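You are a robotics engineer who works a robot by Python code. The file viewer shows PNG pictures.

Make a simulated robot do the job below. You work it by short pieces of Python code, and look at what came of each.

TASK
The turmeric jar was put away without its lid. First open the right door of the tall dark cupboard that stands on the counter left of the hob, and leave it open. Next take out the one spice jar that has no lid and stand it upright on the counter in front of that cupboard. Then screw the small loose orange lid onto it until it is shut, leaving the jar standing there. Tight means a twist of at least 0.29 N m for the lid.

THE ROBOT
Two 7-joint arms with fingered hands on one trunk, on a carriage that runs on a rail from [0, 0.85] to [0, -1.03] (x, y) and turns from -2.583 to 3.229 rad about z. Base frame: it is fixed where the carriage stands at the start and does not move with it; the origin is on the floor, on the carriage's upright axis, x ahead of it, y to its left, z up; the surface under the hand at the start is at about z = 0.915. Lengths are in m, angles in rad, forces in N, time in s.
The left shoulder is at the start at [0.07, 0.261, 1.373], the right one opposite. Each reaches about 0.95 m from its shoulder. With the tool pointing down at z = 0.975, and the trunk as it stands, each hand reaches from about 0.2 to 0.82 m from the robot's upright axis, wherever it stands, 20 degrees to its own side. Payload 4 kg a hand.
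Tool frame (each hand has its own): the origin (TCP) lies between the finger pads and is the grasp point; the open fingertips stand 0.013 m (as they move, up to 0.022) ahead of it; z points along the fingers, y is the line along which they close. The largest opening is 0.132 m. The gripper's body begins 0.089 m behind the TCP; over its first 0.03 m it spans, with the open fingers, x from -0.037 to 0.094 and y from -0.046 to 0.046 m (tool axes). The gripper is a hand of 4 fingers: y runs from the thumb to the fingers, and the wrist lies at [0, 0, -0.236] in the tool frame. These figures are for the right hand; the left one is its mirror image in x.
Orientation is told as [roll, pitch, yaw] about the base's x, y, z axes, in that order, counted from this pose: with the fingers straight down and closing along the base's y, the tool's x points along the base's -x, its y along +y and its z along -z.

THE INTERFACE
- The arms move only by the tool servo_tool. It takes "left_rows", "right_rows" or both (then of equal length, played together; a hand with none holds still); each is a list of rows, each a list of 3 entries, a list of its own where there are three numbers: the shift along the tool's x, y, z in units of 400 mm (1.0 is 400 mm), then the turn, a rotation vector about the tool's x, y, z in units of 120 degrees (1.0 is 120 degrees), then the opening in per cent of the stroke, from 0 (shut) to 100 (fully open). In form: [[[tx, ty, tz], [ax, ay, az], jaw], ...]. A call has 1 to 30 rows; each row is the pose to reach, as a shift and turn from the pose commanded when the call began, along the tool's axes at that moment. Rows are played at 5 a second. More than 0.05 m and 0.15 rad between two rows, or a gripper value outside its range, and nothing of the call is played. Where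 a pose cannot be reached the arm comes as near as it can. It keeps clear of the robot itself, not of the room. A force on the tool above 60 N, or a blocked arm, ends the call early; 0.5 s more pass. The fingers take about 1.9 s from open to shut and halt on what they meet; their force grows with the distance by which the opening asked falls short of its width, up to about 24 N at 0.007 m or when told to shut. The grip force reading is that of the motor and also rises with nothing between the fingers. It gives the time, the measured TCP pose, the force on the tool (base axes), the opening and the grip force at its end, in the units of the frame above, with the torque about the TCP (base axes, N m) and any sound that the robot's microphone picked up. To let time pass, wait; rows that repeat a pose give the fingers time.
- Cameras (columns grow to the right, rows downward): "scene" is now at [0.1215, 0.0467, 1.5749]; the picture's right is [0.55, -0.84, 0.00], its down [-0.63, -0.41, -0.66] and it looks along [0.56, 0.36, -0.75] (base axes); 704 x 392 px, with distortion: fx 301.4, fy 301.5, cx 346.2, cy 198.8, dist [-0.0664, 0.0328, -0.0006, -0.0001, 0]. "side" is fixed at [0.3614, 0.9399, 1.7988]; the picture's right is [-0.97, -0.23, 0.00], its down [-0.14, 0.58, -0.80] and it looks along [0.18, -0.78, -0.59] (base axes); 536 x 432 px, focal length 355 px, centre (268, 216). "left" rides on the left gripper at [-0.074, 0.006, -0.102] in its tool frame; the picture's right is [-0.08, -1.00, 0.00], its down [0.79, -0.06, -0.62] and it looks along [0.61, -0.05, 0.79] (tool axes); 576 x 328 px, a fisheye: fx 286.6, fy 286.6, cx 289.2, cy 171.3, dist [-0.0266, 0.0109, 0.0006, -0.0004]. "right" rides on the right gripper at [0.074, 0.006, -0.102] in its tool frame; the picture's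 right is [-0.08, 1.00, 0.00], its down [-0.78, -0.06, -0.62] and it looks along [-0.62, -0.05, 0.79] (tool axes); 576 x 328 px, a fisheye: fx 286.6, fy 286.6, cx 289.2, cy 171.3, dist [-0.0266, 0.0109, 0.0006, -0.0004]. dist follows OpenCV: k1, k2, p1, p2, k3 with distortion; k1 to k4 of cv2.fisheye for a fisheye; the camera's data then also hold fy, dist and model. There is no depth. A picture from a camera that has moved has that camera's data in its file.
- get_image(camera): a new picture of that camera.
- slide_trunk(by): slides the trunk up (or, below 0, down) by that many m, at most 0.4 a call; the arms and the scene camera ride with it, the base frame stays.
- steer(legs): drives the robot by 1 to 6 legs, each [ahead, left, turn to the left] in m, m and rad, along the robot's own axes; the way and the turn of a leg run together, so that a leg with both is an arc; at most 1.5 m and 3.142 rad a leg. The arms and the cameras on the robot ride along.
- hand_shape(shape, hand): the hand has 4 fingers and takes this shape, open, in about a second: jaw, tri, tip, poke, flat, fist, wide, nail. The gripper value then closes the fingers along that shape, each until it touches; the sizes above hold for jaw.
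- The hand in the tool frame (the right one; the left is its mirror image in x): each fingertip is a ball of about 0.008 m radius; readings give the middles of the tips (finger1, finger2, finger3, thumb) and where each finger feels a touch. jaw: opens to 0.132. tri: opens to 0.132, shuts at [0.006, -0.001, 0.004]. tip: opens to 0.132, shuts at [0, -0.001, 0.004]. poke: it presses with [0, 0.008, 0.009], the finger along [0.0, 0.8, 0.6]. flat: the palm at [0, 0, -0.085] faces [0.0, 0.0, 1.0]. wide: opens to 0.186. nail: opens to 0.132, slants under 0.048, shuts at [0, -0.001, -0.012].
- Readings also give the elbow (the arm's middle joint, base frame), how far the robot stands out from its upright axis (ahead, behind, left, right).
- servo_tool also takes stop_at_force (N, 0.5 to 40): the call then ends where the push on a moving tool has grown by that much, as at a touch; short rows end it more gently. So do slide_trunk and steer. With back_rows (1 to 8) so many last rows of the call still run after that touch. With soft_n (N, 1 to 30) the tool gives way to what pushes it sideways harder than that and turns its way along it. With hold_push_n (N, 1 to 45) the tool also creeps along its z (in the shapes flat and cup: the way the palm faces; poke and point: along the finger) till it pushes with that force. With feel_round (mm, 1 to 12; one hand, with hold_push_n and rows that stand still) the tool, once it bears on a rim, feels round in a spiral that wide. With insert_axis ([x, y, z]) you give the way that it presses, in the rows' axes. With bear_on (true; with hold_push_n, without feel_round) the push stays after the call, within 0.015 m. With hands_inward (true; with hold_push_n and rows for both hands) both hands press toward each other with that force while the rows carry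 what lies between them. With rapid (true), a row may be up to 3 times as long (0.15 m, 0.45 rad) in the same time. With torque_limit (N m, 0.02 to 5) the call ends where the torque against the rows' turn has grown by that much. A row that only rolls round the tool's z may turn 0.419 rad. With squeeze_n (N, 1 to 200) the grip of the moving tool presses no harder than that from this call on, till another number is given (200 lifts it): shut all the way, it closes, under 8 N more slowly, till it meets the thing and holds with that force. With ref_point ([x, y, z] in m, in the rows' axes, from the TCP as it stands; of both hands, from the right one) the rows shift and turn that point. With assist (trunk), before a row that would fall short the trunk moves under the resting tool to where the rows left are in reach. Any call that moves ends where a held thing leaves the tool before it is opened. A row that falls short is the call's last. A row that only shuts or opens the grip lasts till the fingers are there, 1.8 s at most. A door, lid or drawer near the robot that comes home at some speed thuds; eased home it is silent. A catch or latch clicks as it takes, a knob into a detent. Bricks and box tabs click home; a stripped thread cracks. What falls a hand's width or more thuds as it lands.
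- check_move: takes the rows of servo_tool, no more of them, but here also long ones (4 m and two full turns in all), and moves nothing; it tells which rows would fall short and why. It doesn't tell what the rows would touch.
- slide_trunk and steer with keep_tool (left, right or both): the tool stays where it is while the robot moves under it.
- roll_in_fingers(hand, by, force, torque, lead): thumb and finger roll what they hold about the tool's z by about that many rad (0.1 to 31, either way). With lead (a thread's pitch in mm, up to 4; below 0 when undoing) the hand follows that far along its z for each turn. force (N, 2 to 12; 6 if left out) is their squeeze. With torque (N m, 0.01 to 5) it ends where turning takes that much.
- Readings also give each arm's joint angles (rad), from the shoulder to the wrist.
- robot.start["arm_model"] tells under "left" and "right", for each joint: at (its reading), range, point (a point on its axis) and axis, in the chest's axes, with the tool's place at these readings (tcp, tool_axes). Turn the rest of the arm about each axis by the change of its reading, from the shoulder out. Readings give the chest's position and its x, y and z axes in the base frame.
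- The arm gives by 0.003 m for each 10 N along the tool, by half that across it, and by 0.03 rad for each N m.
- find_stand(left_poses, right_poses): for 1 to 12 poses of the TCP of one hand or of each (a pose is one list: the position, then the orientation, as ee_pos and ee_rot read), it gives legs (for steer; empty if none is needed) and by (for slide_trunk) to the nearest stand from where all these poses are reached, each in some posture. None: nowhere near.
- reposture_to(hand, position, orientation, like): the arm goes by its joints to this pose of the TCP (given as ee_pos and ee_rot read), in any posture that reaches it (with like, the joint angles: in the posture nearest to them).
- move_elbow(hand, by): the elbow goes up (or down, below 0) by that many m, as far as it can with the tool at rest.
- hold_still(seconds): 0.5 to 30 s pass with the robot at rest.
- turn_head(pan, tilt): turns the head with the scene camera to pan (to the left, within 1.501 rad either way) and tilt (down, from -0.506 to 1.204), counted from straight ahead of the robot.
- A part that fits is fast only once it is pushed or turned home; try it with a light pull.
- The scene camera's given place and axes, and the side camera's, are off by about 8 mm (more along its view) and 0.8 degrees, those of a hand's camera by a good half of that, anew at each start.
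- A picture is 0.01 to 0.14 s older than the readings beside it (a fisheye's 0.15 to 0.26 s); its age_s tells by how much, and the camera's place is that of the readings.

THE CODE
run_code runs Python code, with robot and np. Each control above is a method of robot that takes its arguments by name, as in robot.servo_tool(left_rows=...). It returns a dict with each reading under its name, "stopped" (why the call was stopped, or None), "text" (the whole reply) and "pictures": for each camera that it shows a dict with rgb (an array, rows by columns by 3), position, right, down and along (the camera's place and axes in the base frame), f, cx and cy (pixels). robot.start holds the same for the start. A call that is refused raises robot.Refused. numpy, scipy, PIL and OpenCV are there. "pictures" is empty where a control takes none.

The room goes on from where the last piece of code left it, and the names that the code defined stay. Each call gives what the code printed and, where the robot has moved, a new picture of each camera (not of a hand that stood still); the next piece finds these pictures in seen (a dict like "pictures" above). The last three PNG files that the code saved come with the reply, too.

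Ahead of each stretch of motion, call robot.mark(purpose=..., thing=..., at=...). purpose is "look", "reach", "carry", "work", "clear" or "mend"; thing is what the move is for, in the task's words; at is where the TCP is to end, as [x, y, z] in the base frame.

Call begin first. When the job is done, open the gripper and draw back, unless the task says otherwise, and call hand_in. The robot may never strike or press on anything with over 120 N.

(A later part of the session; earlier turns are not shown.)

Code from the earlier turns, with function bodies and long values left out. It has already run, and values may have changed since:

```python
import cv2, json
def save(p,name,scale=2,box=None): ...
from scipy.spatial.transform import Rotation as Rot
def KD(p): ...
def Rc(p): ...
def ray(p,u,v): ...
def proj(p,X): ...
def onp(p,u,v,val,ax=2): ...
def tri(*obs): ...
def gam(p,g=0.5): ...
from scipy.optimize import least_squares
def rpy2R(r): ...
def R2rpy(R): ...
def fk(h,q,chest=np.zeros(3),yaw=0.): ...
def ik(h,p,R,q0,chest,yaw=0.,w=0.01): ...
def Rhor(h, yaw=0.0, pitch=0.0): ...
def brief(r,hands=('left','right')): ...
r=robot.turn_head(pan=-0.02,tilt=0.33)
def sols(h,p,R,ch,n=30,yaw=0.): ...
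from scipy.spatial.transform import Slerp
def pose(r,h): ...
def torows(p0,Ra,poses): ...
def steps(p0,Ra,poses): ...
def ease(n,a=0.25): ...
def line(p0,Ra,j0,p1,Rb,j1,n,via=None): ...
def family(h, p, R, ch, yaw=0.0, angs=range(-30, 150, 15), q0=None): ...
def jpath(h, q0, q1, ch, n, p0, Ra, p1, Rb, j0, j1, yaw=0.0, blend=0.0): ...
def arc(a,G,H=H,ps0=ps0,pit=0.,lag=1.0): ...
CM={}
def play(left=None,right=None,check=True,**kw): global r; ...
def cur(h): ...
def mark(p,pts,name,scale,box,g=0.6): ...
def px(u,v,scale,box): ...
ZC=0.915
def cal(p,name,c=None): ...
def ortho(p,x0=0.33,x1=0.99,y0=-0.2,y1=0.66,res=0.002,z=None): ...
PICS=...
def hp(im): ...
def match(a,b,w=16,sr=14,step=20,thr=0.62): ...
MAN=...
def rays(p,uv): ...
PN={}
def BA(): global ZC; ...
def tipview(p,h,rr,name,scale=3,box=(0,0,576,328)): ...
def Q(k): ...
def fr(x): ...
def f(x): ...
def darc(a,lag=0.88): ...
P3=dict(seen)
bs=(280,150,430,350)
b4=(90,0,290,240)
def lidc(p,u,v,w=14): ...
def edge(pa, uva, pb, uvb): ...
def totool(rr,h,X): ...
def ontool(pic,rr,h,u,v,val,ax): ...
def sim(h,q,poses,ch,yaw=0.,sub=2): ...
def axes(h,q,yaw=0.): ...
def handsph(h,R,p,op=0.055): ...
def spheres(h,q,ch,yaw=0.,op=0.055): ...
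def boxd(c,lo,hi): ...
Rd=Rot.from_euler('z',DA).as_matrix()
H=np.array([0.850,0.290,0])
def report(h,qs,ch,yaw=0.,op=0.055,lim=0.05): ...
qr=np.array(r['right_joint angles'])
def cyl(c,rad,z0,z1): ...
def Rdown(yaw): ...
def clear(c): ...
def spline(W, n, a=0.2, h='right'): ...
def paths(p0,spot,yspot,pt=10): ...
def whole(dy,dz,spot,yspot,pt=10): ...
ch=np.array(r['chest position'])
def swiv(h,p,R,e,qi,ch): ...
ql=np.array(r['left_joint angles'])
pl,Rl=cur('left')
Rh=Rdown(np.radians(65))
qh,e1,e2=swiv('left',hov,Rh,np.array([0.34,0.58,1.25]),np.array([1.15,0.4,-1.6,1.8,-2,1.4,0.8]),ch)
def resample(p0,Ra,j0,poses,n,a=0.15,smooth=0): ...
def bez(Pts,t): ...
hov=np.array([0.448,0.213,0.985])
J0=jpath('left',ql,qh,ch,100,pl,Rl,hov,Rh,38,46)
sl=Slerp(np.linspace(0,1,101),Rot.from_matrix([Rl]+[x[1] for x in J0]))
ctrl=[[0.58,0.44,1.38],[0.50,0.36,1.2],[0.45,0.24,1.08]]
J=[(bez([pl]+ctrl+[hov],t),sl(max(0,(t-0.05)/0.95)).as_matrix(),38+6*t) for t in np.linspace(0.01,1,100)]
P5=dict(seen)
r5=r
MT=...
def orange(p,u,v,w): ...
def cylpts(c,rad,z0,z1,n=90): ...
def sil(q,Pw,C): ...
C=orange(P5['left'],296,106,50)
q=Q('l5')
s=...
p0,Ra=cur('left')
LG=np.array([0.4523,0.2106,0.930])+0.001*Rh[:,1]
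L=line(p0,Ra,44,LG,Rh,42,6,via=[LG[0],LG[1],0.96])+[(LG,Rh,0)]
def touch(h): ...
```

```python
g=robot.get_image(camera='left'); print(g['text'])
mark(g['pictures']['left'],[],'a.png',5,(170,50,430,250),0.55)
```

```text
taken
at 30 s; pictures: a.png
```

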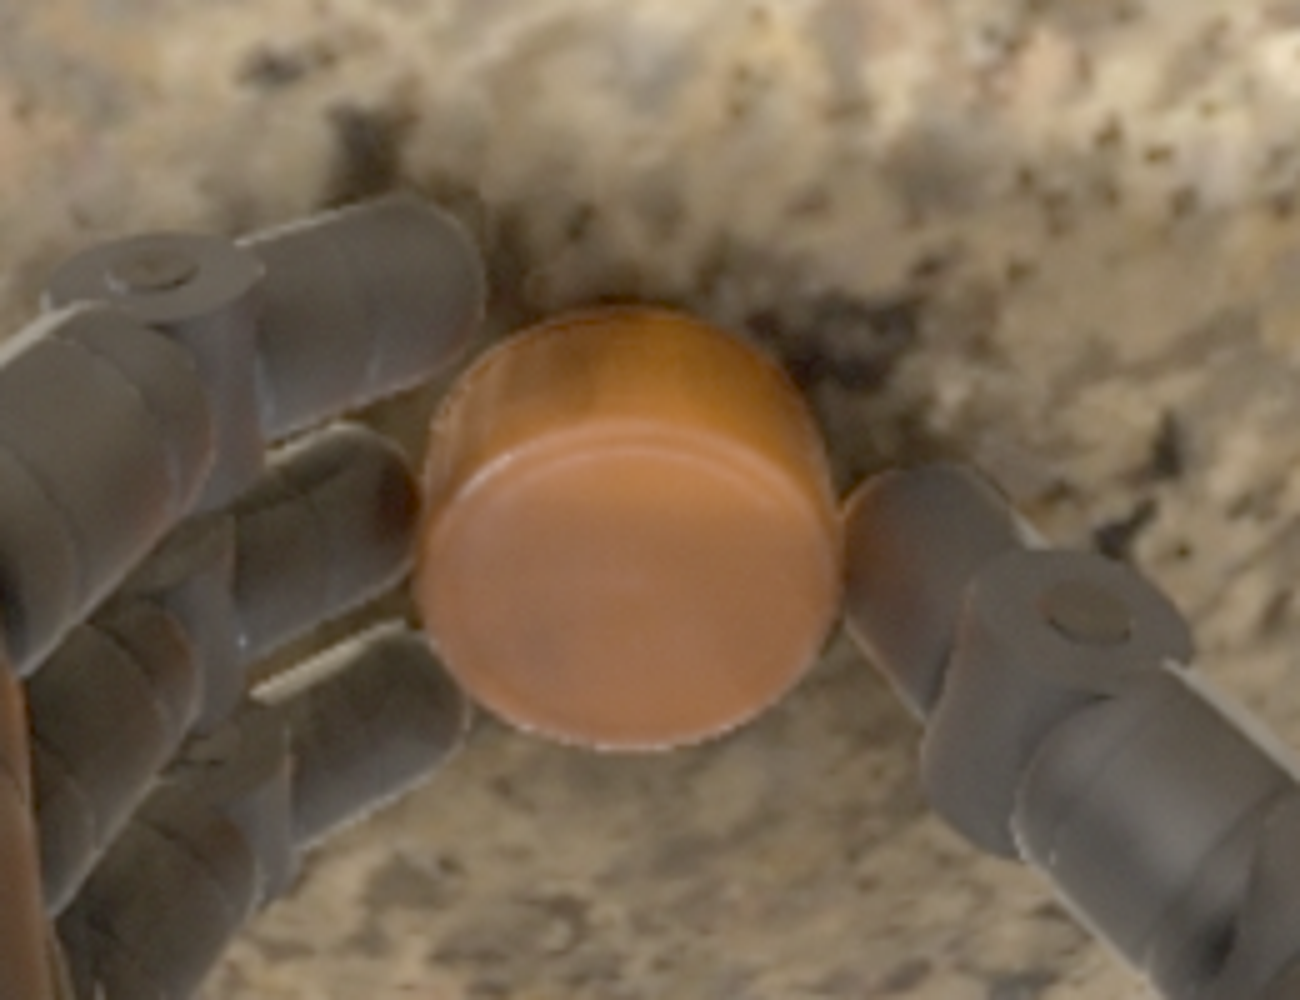

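```python
r=robot.hold_still(seconds=0.5); brief(r,['left']); touch('left')
```

```text
t 30.6 stopped None
left pos [0.4516, 0.2115, 0.9302] rot [-0.002, -0.006, 1.133] F [0.2, 0.3, -0.9] T [-0.01, 0.06, 0.03] open 0.0273 gf 0.0
   q [1.379, 0.279, -1.908, 1.592, -1.78, 1.196, 0.946] elbow [0.4286, 0.5148, 1.2938]
base [-0.0011, 0.1781, 0.002] chest [0.0013, 0.1807, 1.3744]
['left_fingertips: [[-0.0225, 0.0108, 0.0044], [0.0003, 0.0259, 0.0064], [0.0228, 0.0118, 0.0062], [0.0003, -0.0306, 0.0033]]', 'left_touch: [-, -, [0.0193, 0.0088, 0.0099], [0.0003, -0.0221, 0.0028]]']
at 31 s; pictures: scene, left, side
```

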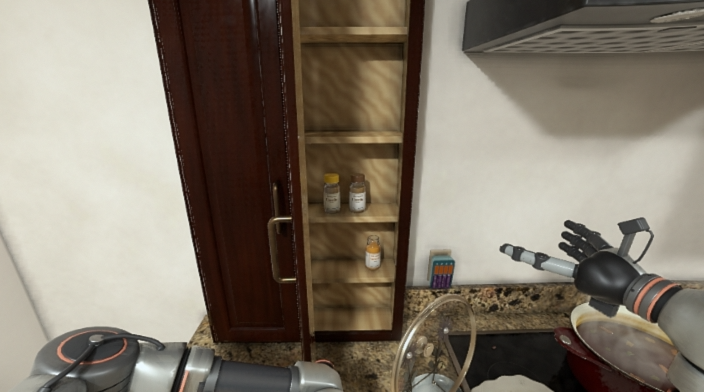

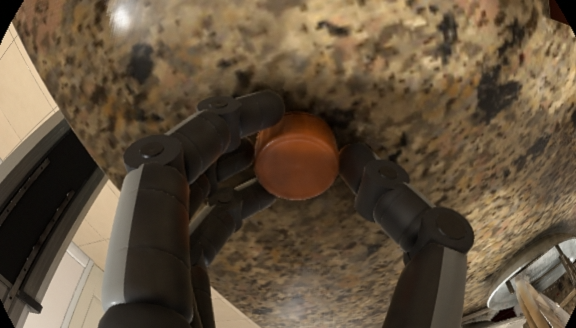

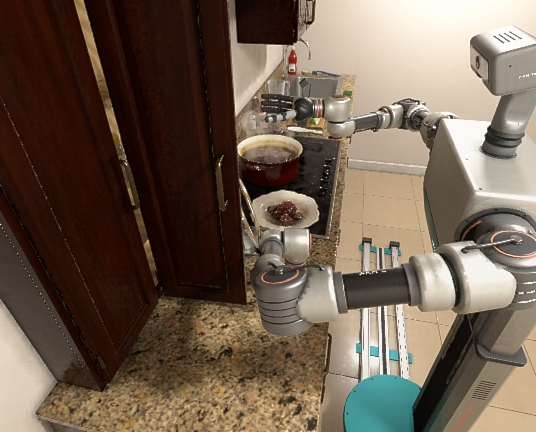

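```python
r=robot.hold_still(seconds=0.5); brief(r,['left']); touch('left')
g=robot.get_image(camera='left')['pictures']['left']
mark(g,[],'a.png',5,(170,50,430,250),0.55)
```

```text
t 31.1 stopped None
left pos [0.4519, 0.2115, 0.9299] rot [-0.002, -0.006, 1.133] F [0.2, -1.1, 0.3] T [-0.03, 0.0, 0.01] open 0.0266 gf 13.2
   q [1.379, 0.279, -1.908, 1.592, -1.782, 1.196, 0.948] elbow [0.4286, 0.5148, 1.2938]
base [-0.0011, 0.1781, 0.002] chest [0.0014, 0.1806, 1.3743]
['left_fingertips: [[-0.0226, 0.0059, 0.0039], [-0.0004, 0.023, 0.0051], [0.0236, 0.0117, 0.0053], [-0.0004, -0.0277, 0.002]]', 'left_touch: [[-0.0177, 0.0052, 0.0045], [-0.0003, 0.0169, 0.0046], [0.0183, 0.0071, 0.0044], [-0.0003, -0.0207, 0.0028]]']
at 31 s; pictures: scene, side, a.png
```

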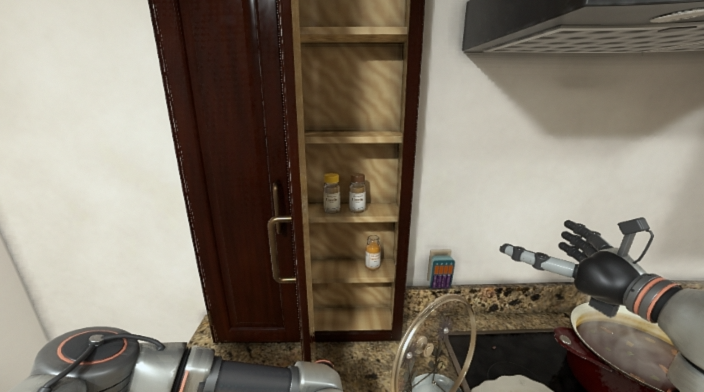

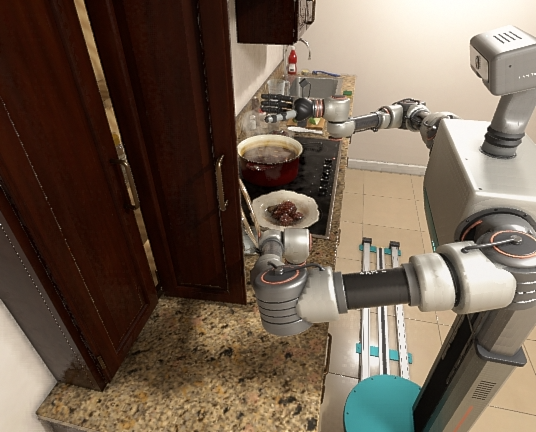

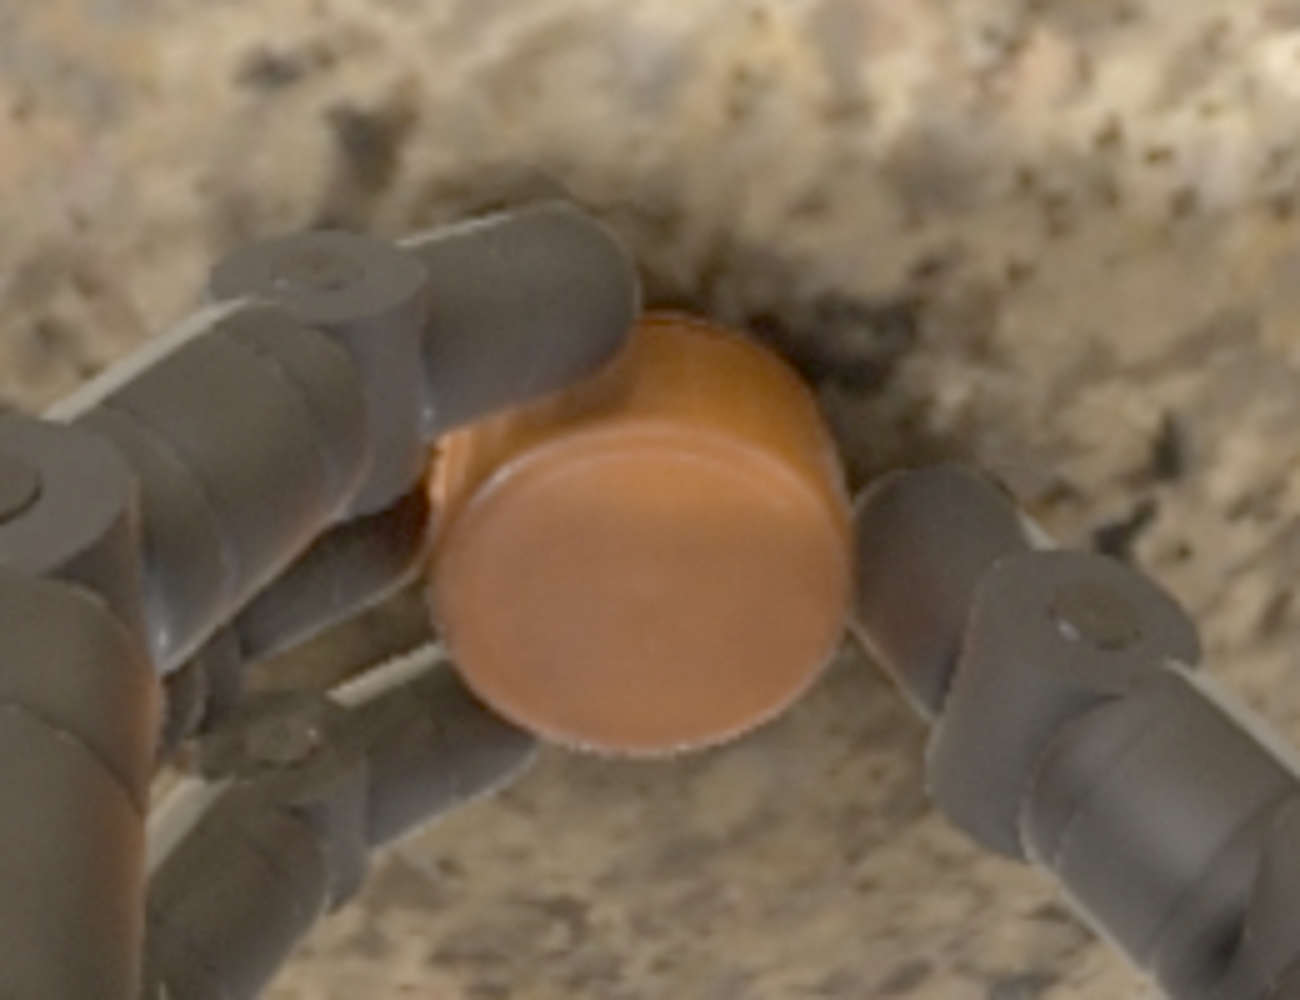

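```python
P6=dict(seen); P6['left']=g; r6=r
p0,Ra=cur('left'); ql=np.array(r['left_joint angles'])
wait=np.array([0.43,0.30,1.07]); Rw=Rdown(np.radians(140))
J=[(bez([p0,p0+[0,0,0.07],[0.435,0.25,1.06],wait],t),Rdown(np.radians(65+75*max(0,(t-0.1)/0.9))),0) for t in np.linspace(0.01,1,100)]
L=resample(p0,Ra,0,J,13,0.25); print(steps(p0,Ra,L))
o=sim('left',ql,L,ch); print(o[-1]); report('left',[x[0] for x in o],ch,op=0.035,lim=0.06)
for dy in (0.1,0.2,0.26): report('left',[o[-1][0]],ch+[0,dy,0],op=0.035,lim=0.06); report('right',[qr],ch+[0,dy,0],op=0.13,lim=0.08)
o2=sim('left',o[-1][0],[(np.array([0.48,0.36,1.03]),Rw,0)],ch+[0,0.26,0]); print(o2); report('left',[o2[-1][0]],ch+[0,0.26,0],op=0.035,lim=0.08)
robot.mark(purpose='carry',thing='small loose orange lid',at=list(wait))
play(left=L); touch('left')
```

```text
min rows 9.1
[0.0172 0.1285]
(array([ 1.5765,  0.5925, -1.7675,  1.9523, -1.639 ,  1.3895,  2.2383]), np.float64(1.3820148690805032e-06), np.float64(4.901302588331517e-06))
   {'counter/hand': (0.015, 'tip', 0), 'door/arm': (0.02, 'wrist1', 0), 'handle/arm': (0.057, 'wrist1', 8)}
   {}
   {}
   {}
   {}
   {}
   {'door/hand': (0.069, 'ttip', 0)}
[(array([ 1.4748,  0.0329, -1.7439,  1.3683, -1.6306,  1.3792,  2.2222]), np.float64(8.986730669701165e-06), np.float64(1.9434792924651293e-05))]
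   {'door/arm': (0.071, 'wrist1', 0), 'handle/arm': (0.05, 'wrist1', 0)}
t 34.2 stopped None
left pos [0.4303, 0.2998, 1.0702] rot [-0.001, -0.001, 2.446] F [0.3, 0.1, 0.0] T [0.0, 0.03, 0.01] open 0.0244 gf 18.2
   q [1.587, 0.592, -1.773, 1.95, -1.63, 1.388, 2.239] elbow [0.3947, 0.6235, 1.3678]
base [-0.0011, 0.1781, 0.002] chest [-0.0002, 0.1804, 1.3696]
["left joints allow a turn about the tool's z of: [5.236, -0.698]"]
['left_fingertips: [[-0.0227, 0.0045, 0.0041], [-0.0005, 0.0237, 0.0046], [0.0236, 0.0117, 0.0053], [0.0001, -0.0272, 0.0026]]', 'left_touch: [[-0.0186, 0.0031, 0.004], [0.0005, 0.0178, 0.0049], [0.0189, 0.0075, 0.0049], [-0.0003, -0.0199, 0.0032]]']
at 34 s; pictures: scene, left, side
```

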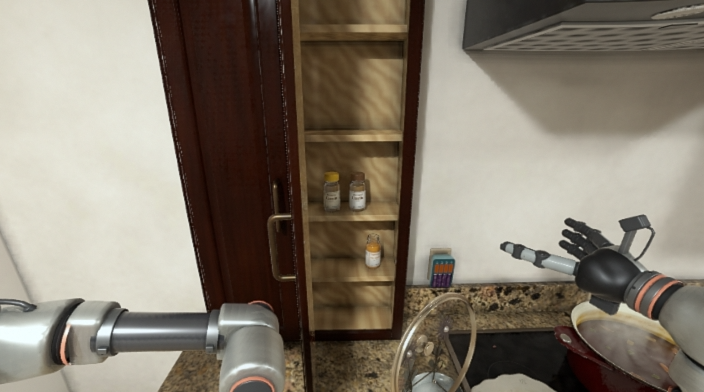

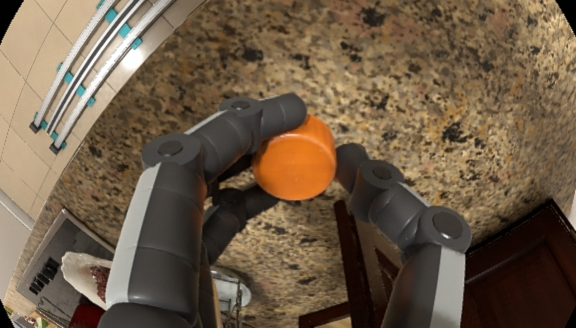

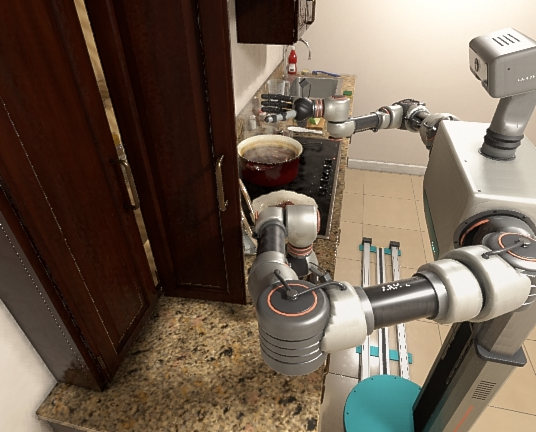

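```python
P7=dict(seen); r7=r
robot.mark(purpose='reach',thing='spice jar that has no lid',at=[0.942,0.089,1.183])
r=robot.steer(legs=[[0,0.26,0]]); print(r['stopped'])
r=robot.turn_head(pan=-0.3,tilt=0.70); brief(r); CM.clear()
```

```text
None
t 37.9 stopped None
left pos [0.4307, 0.558, 1.0697] rot [-0.001, -0.001, 2.445] F [-0.4, 0.3, 0.3] T [0.02, -0.03, 0.0] open 0.0237 gf 18.1
   q [1.587, 0.59, -1.775, 1.95, -1.63, 1.388, 2.238] elbow [0.3982, 0.8833, 1.3694]
right pos [0.62, 0.0889, 1.3806] rot [2.298, 1.567, -0.526] F [-0.6, -0.8, -0.3] T [0.04, -0.01, 0.03] open 0.1319 gf 0.2
   q [0.469, 1.375, -0.548, 2.246, -0.072, -0.456, 3.018] elbow [0.1343, -0.1848, 1.3018]
base [-0.0013, 0.4437, -0.003] chest [-0.0, 0.438, 1.3697]
at 38 s; pictures: scene, right, left, side
```

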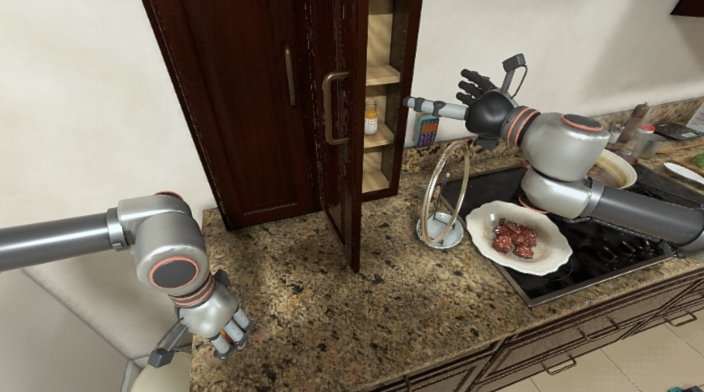

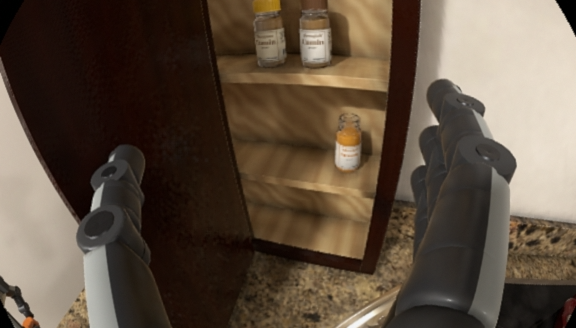

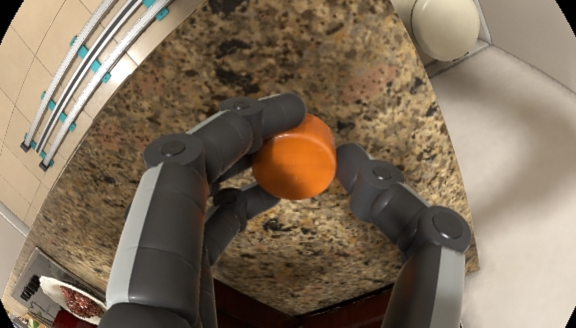

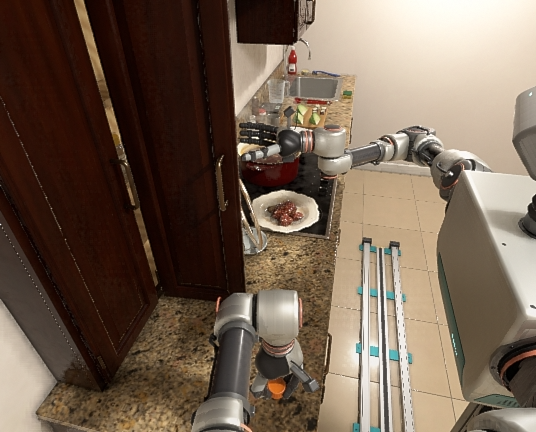

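```python
P8=dict(seen); r8=r
PICS['r8']=('right',P8['right']); PICS['s8']=('scene',P8['scene'])
for a,b in (('s0','s8'),('r1','s8'),('l5','s8'),('s0','r8'),('r1','r8')):
    m=match(a,b,w=14,sr=6,step=16); print(a,b,len(m),np.median([x[4] for x in m],0)*2 if m else None); MT+=m
b8=(200,0,440,290); c8=(310,50,430,280)
JAR=np.array([0.945,0.087]); 
box=[[0.868,0.031,z] for z in np.arange(0.96,1.45,0.03)]+[[0.872,y,z] for y in np.arange(0.03,0.27,0.02) for z in (1.138,1.312)]
dr=[H+Rd@np.array([x,-0.267,z]) for x in (0,0.022) for z in np.arange(0.945,1.5,0.04)]
mark(cal(P8['right'],'right'),np.vstack([cylpts(JAR,0.0225,1.138,1.21,16),cylpts(JAR,0.017,1.236,1.236,16),box]),'a.png',5,b8,0.7)
mark(cal(P8['scene'],'scene'),np.vstack([cylpts(JAR,0.0225,1.138,1.21,12),cylpts(JAR,0.017,1.236,1.236,12),box,dr]),'b.png',7,c8,0.6)
mark(cal(P8['right'],'right'),[],'c.png',14,(320,100,380,185),0.8)
```

```text
s0 s8 211 [ 0.0357 -1.2835]
r1 s8 179 [0.5143 1.4632]
l5 s8 49 [-0.3391 -1.7037]
s0 r8 10 [-3.0112  0.8555]
r1 r8 17 [-2.342   4.0185]
at 38 s; pictures: a.png, b.png, c.png
```

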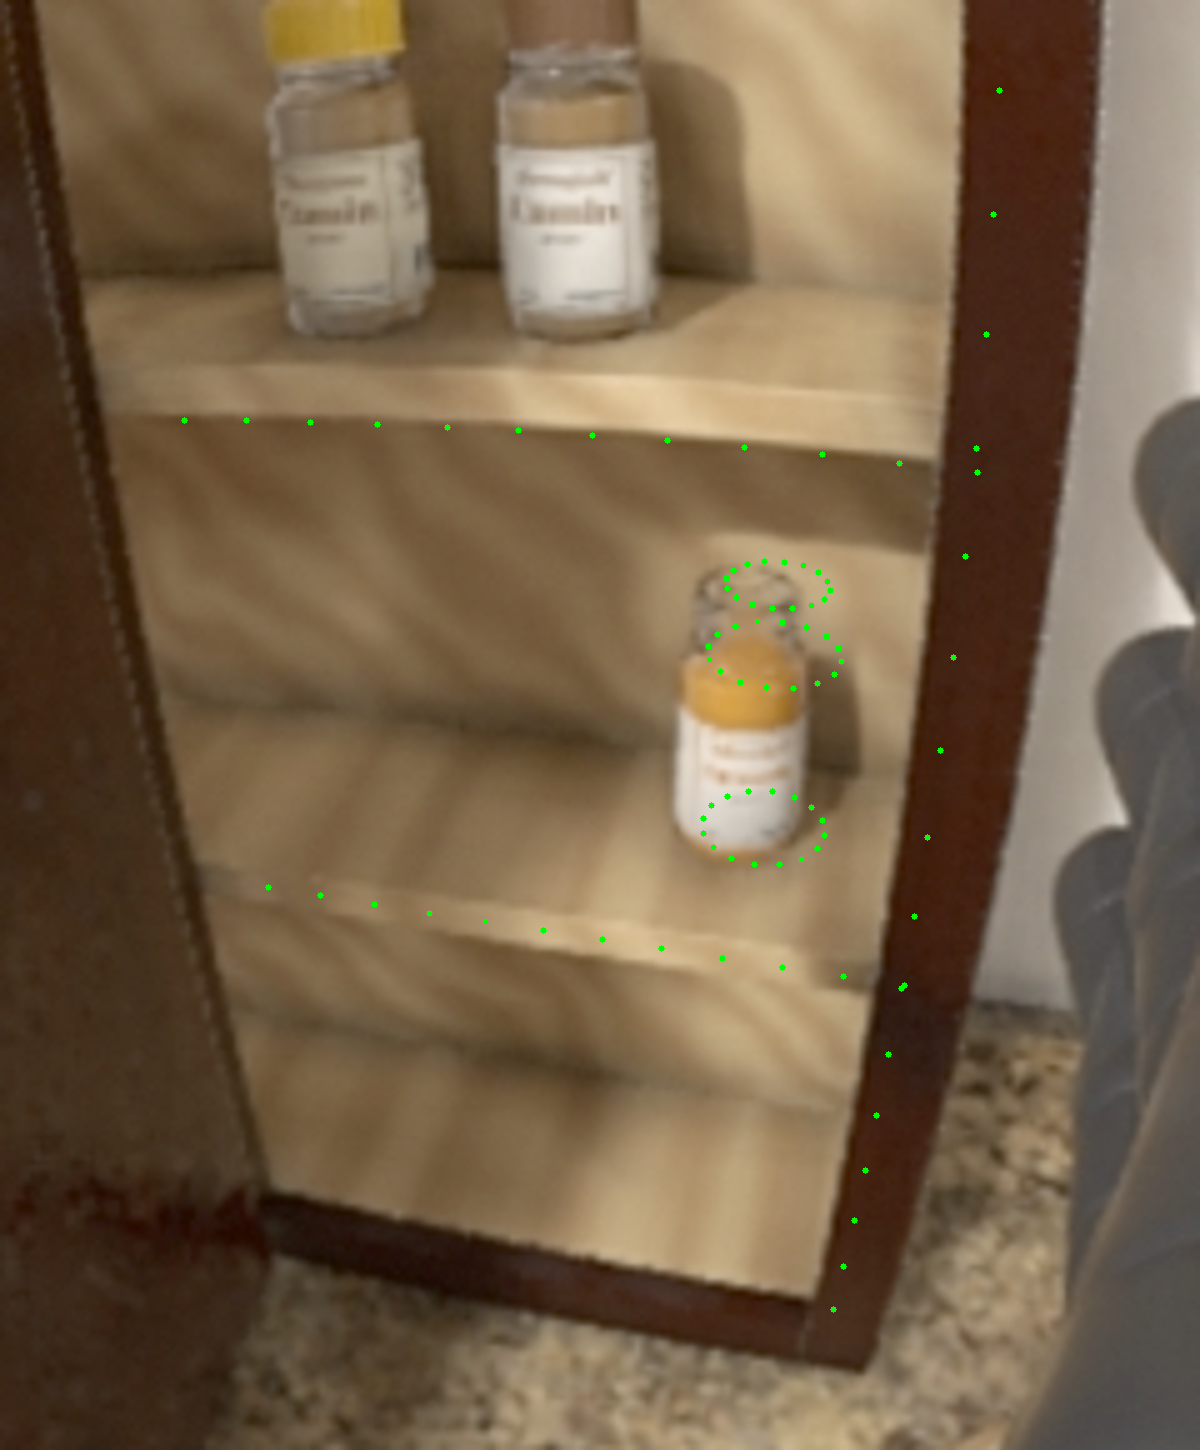

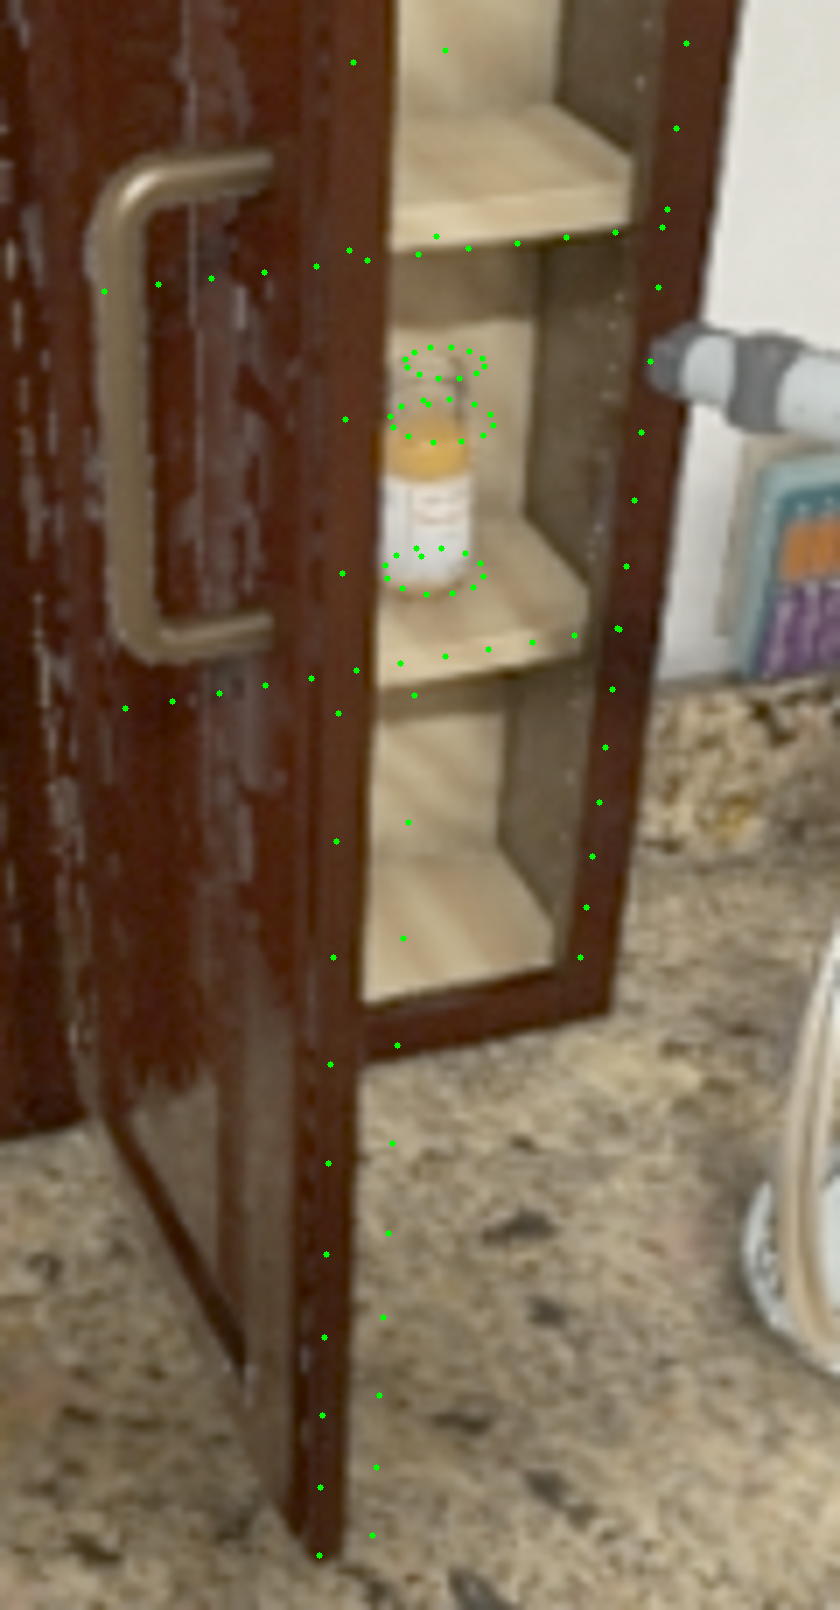

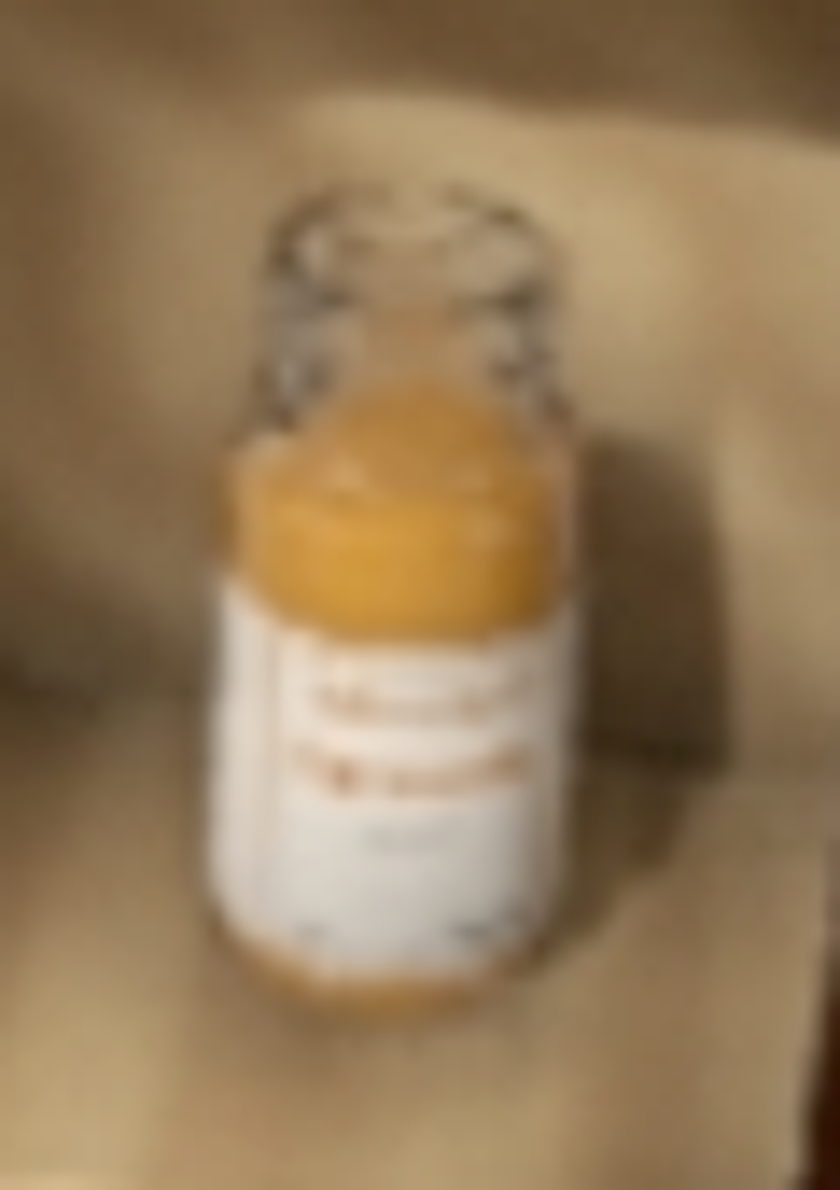

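```python
print([l for l in r['text'].split('\n') if 'chest' in l or 'heading' in l])
for k in ('s1','s2','s4','s8','r2','r4','r8'): print(k,PICS[k][1]['position'],PICS[k][1]['along'],PICS[k][1]['right'],PN.get(k))
print(P7['scene']['position'],P7['scene']['along'],P3['scene']['position'],P3['scene']['along'],P3['right']['position'])
S8=cal(P8['scene'],'scene');R8=cal(P8['right'],'right')
print('frame inner bottom',onp(R8,*px(815,1298,5,b8),0.868,0),onp(S8,*px(556,968,7,c8),0.868,0),onp(Q('s4'),*px(785,1255,7,bs),0.868,0))
print('cab corner',onp(R8,*px(868,1370,5,b8),0.868,0),onp(S8,*px(610,1013,7,c8),0.868,0),onp(Q('s4'),*px(857,1335,7,bs),0.868,0),onp(Q('r1'),240+237/6-.5,140+168/6-.5,0.868,0))
mark(Q('s4'),np.vstack([cylpts(JAR,0.0225,1.138,1.21,12),cylpts(JAR,0.017,1.236,1.236,12),box]),'a.png',7,bs,0.7)
mark(Q('r4'),np.vstack([cylpts(JAR,0.0225,1.138,1.21,12),cylpts(JAR,0.017,1.236,1.236,12),box]),'b.png',6,b4,0.7)
```

```text
['robot x, y, heading: [-0.0013, 0.4437, -0.003]', 'chest position: [-0.0, 0.438, 1.3697]', 'chest axes: [[1.0, 0.0003, 0.0], [-0.0003, 1.0, 0.0001], [0.0, -0.0001, 1.0]]']
s1 [0.1532 0.1791 1.6244] [ 0.9454 -0.0176 -0.3254] [-0.0185 -0.9998  0.0002] [-0.0002  0.0001  0.0003 -0.0002 -0.0003 -0.0002]
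s2 [0.1531 0.1786 1.6239] [ 0.9455 -0.0177 -0.3253] [-0.0187 -0.9998  0.    ] [ 0.  0. -0.  0. -0.  0.]
s4 [0.1523 0.1671 1.6244] [ 0.9456 -0.0161 -0.3249] [-0.0195 -0.9998 -0.0074] [-0.      0.0001 -0.     -0.0005  0.     -0.    ]
s8 [0.1388 0.4114 1.5856] [ 0.7313 -0.2265 -0.6433] [-0.2959 -0.9552  0.    ] None
r2 [ 0.5259 -0.2064  1.4552] [ 0.7357  0.287  -0.6134] [ 0.3079 -0.9485 -0.0745] [ 0.0007 -0.0001 -0.0003 -0.     -0.0006 -0.001 ]
r4 [ 0.5237 -0.2175  1.453 ] [ 0.7377  0.2897 -0.61  ] [ 0.3061 -0.9486 -0.0802] [ 0.     -0.0001 -0.      0.0003 -0.      0.0001]
r8 [0.5242 0.052  1.4556] [ 0.7357  0.2879 -0.613 ] [ 0.3096 -0.948  -0.0737] None
[0.1531 0.1786 1.6221] [ 0.9455 -0.0177 -0.3253] [0.1523 0.1671 1.6244] [ 0.9456 -0.0161 -0.3249] [ 0.5237 -0.2175  1.453 ]
frame inner bottom [0.868  0.0395 0.9658] [0.868  0.0438 0.9565] [0.868  0.0317 0.9597]
cab corner [0.868  0.01   0.9184] [0.868 0.011 0.92 ] [ 0.868  -0.0023  0.9133] [0.868  0.0112 0.9218]
at 38 s; pictures: a.png, b.png
```

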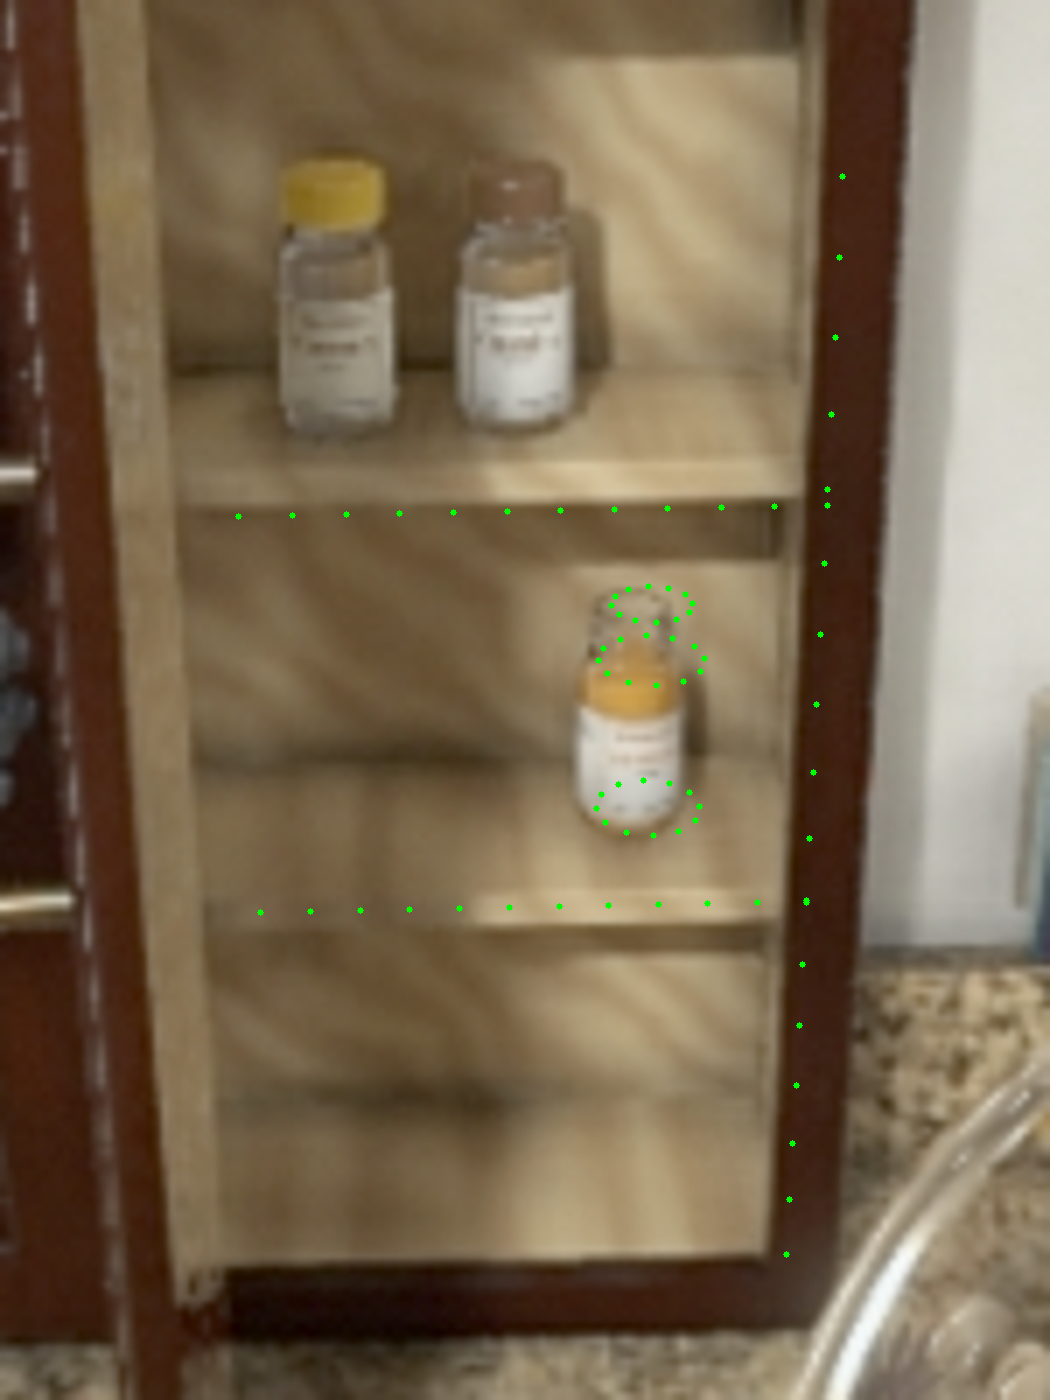

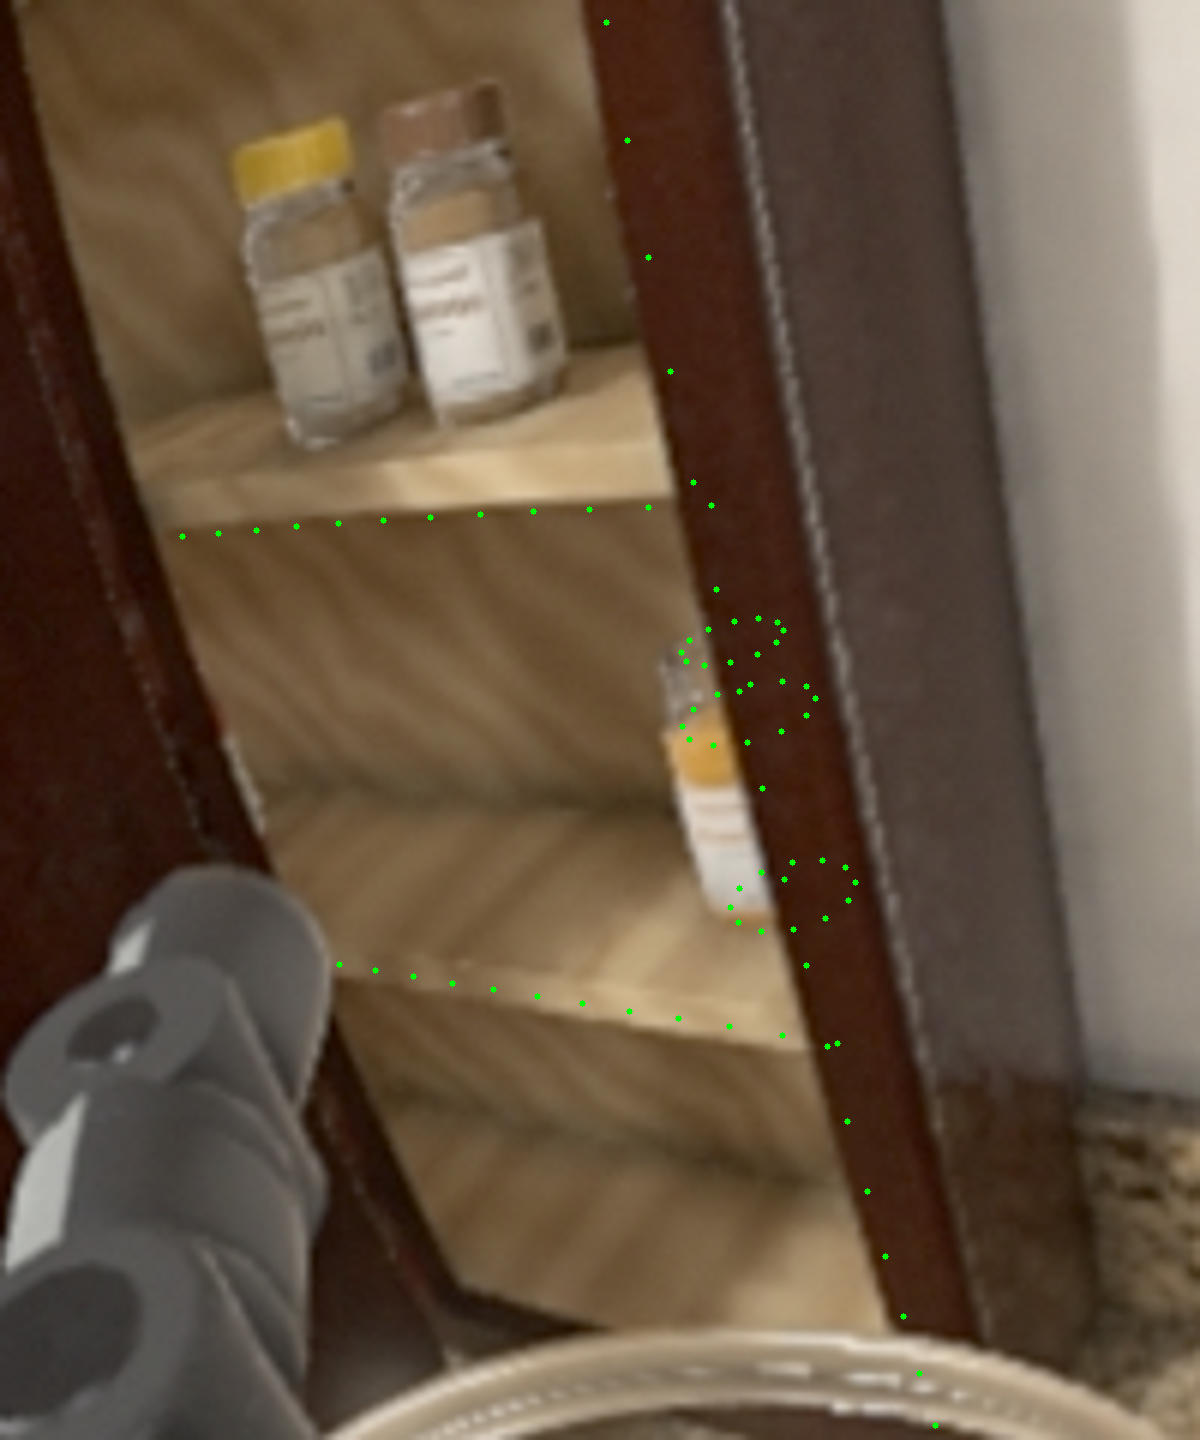

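```python
for n in ('yl','bl','txt'): MAN[n]=[({'s4':'s2','r4':'r2'}[k],u,v) for k,u,v in MAN[n]]
MAN['yl'].append(('r8',*px(335,22,5,b8)))
del MAN['txt']
j8=(320,100,380,185)
MAN['mouth']=[('s2',*px(653,606,7,bs)),('r8',*px(412,250,14,j8))]
MAN['cabcorner']=[('s2',*px(857,1335,7,bs)),('r8',*px(868,1370,5,b8)),('s8',*px(610,1013,7,c8)),('r1',240+237/6-.5,140+168/6-.5)]
MAN['frame']=[('s2',*px(785,1255,7,bs)),('r8',*px(815,1298,5,b8)),('s8',*px(572,963,7,c8))]
pts=BA()
s2,rr2,R8,S8=Q('s2'),Q('r2'),Q('r8'),Q('s8')
# jar axis from the label's side edges
obs=[(s2,px(598,760,7,bs),1),(s2,px(705,760,7,bs),-1),(R8,px(212,760,14,j8),1),(R8,px(576,760,14,j8),-1),(S8,px(473,520,7,c8),-1),(rr2,px(710,840,6,b4),1)]
def f(x):
    out=[]
    for q,uv,sg in obs:
        o,d=ray(q,*uv); d=d[:2]/np.linalg.norm(d[:2]); out.append((o[:2]-x[:2])@np.array([-d[1],d[0]])-sg*x[2])
    return out
s=least_squares(f,[0.94,0.095,0.022]); print('jar',s.x,s.fun); JAR=s.x[:2]
print('base',onp(s2,*px(651,833,7,bs),JAR[0]-0.02,0),onp(R8,*px(380,1020,14,j8),JAR[0]-0.02,0),'mouth',onp(s2,*px(653,606,7,bs),JAR[0],0),onp(R8,*px(412,250,14,j8),JAR[0],0),'label top',onp(R8,*px(400,642,14,j8),JAR[0]-0.0225,0))
for n,a,b in (('upper top',(600,462),(560,378)),('upper bottom',(600,500),(560,426)),('lower top',(650,890),(700,935))):
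    for X in (0.875,0.89): print(n,X,onp(s2,*px(*a,7,bs),X,0)[2],onp(R8,*px(*b,5,b8),X,0)[2],end=' | ')
    print()
print('frame edge',[onp(R8,*px(u,v,5,b8),0.87,0) for u,v in ((950,300),(912,750),(880,980))],onp(s2,*px(812,800,7,bs),0.87,0),onp(rr2,*px(800,920,6,b4),0.87,0),onp(S8,*px(612,600,7,c8),0.87,0))
print('door inner edge',onp(S8,*px(343,1560,7,c8),0.938),onp(S8,*px(378,600,7,c8),0.587,0),onp(s2,*px(212,1380,7,bs),0.587,0))
l5=cal(P5['left'],'left')
print(r5['left_fingertips'])
for n,uv,x in (('PIP',(107,160),-0.034),('PIPouter',(81,167),-0.034),('DIP',(166,106),-0.033),('DIPouter',(143,110),-0.033),('tPIP',(461,234),-0.012),('tPIPouter',(484,240),-0.012),('tDIP',(402,175),-0.011)): print(n,ontool(l5,r5,'left',*uv,x,0))
```

```text
cost 147.76665376413104 4396 zc 0.9140351968053846 0.0012358896642949936
scene [-0.0072 -0.0055 -0.0034 -0.006  -0.0039  0.0031] [0.0014 0.0013 0.0015 0.0015 0.0019 0.0016]
side [ 0.0013  0.003   0.0064 -0.001   0.0023  0.0083] [0.0021 0.0018 0.0023 0.0012 0.0017 0.0012]
left [-0.0013  0.     -0.0005  0.0004  0.0035 -0.0039] [0.0009 0.0009 0.0012 0.0017 0.0019 0.0021]
right [ 0.0075  0.003   0.0068  0.0001 -0.0007 -0.0024] [0.0007 0.0007 0.0012 0.0014 0.0014 0.0017]
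hb [0.8137 0.0588 1.3191] [0.2 0.4 0.6 1.  0.3 0.4]
ht [0.8146 0.0587 1.4297] [0.7 0.6 0.2 0.3]
ftop [0.8498 0.0592 1.4347] [0.1 0.3]
fbot [0.8491 0.0594 1.3138] [0.1 0.2]
pcL [0.8499 0.2406 0.9845] [0.4 0.6 0.2 0. ]
pcR [0.849  0.0789 0.9868] [0.1 0.5 0.3 0.6]
hinge [0.8502 0.2901 1.0255] [0.5 0.3 0.3]
fl1 [0.6565 0.0411 1.0859] [0.1 0.2 0.3 0.1]
fl2 [ 0.7282 -0.0656  1.0859] [0.1 0.6 0.4 0.3]
Lh [0.8162 0.3401 1.3166] [0.2 0.2 0. ]
lid [0.4512 0.21   0.9228] [0.3 0.2 0.6 0.5 1.1]
yl [0.9291 0.2138 1.4199] [0.3 0.9 0.6]
bl [0.9296 0.1451 1.4193] [0.2 0.2]
mouth [0.95   0.097  1.2325] [0.3 0.2]
cabcorner [0.8743 0.0085 0.9128] [1.2 0.3 0.4 0.7]
frame [0.8769 0.0377 0.9549] [0.5 0.9 1.4]
jar [0.9447 0.0962 0.0229] [ 0.0001  0.0002 -0.0006 -0.0005  0.0004  0.0005]
base [0.9247 0.0979 1.1389] [0.9247 0.093  1.1378] mouth [0.9447 0.0977 1.2361] [0.9447 0.0963 1.235 ] label top [0.9222 0.093  1.1955]
upper top 0.875 1.330315831969074 1.3277405497411519 | upper top 0.89 1.3240960863964695 1.3224830131113274 | 
upper bottom 0.875 1.3149740639521026 1.3141405183300023 | upper bottom 0.89 1.3084360477679755 1.3082907245835322 | 
lower top 0.875 1.1438320807821158 1.1463842611742618 | lower top 0.89 1.1337436613080665 1.1332289815683345 | 
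frame edge [array([0.87  , 0.0399, 1.3581]), array([0.87  , 0.0385, 1.2297]), array([0.87  , 0.0376, 1.1432])] [0.87   0.041  1.1875] [0.87   0.0405 1.1846] [0.87   0.037  1.1539]
door inner edge [0.5848 0.2516 0.938 ] [0.587  0.2506 1.3348] [0.587  0.2496 1.1841]
[[-0.0231, 0.037, 0.0045], [0.0, 0.0367, 0.0049], [0.023, 0.0369, 0.0049], [-0.0002, -0.0383, 0.0026]]
PIP [-0.034   0.0494 -0.0499]
PIPouter [-0.034   0.0563 -0.0535]
DIP [-0.033   0.0447 -0.0164]
DIPouter [-0.033   0.0524 -0.0196]
tPIP [-0.012  -0.0576 -0.0497]
tPIPouter [-0.012  -0.0671 -0.053 ]
tDIP [-0.011  -0.0444 -0.018 ]
at 38 s; pictures: none, as the robot has not moved
```

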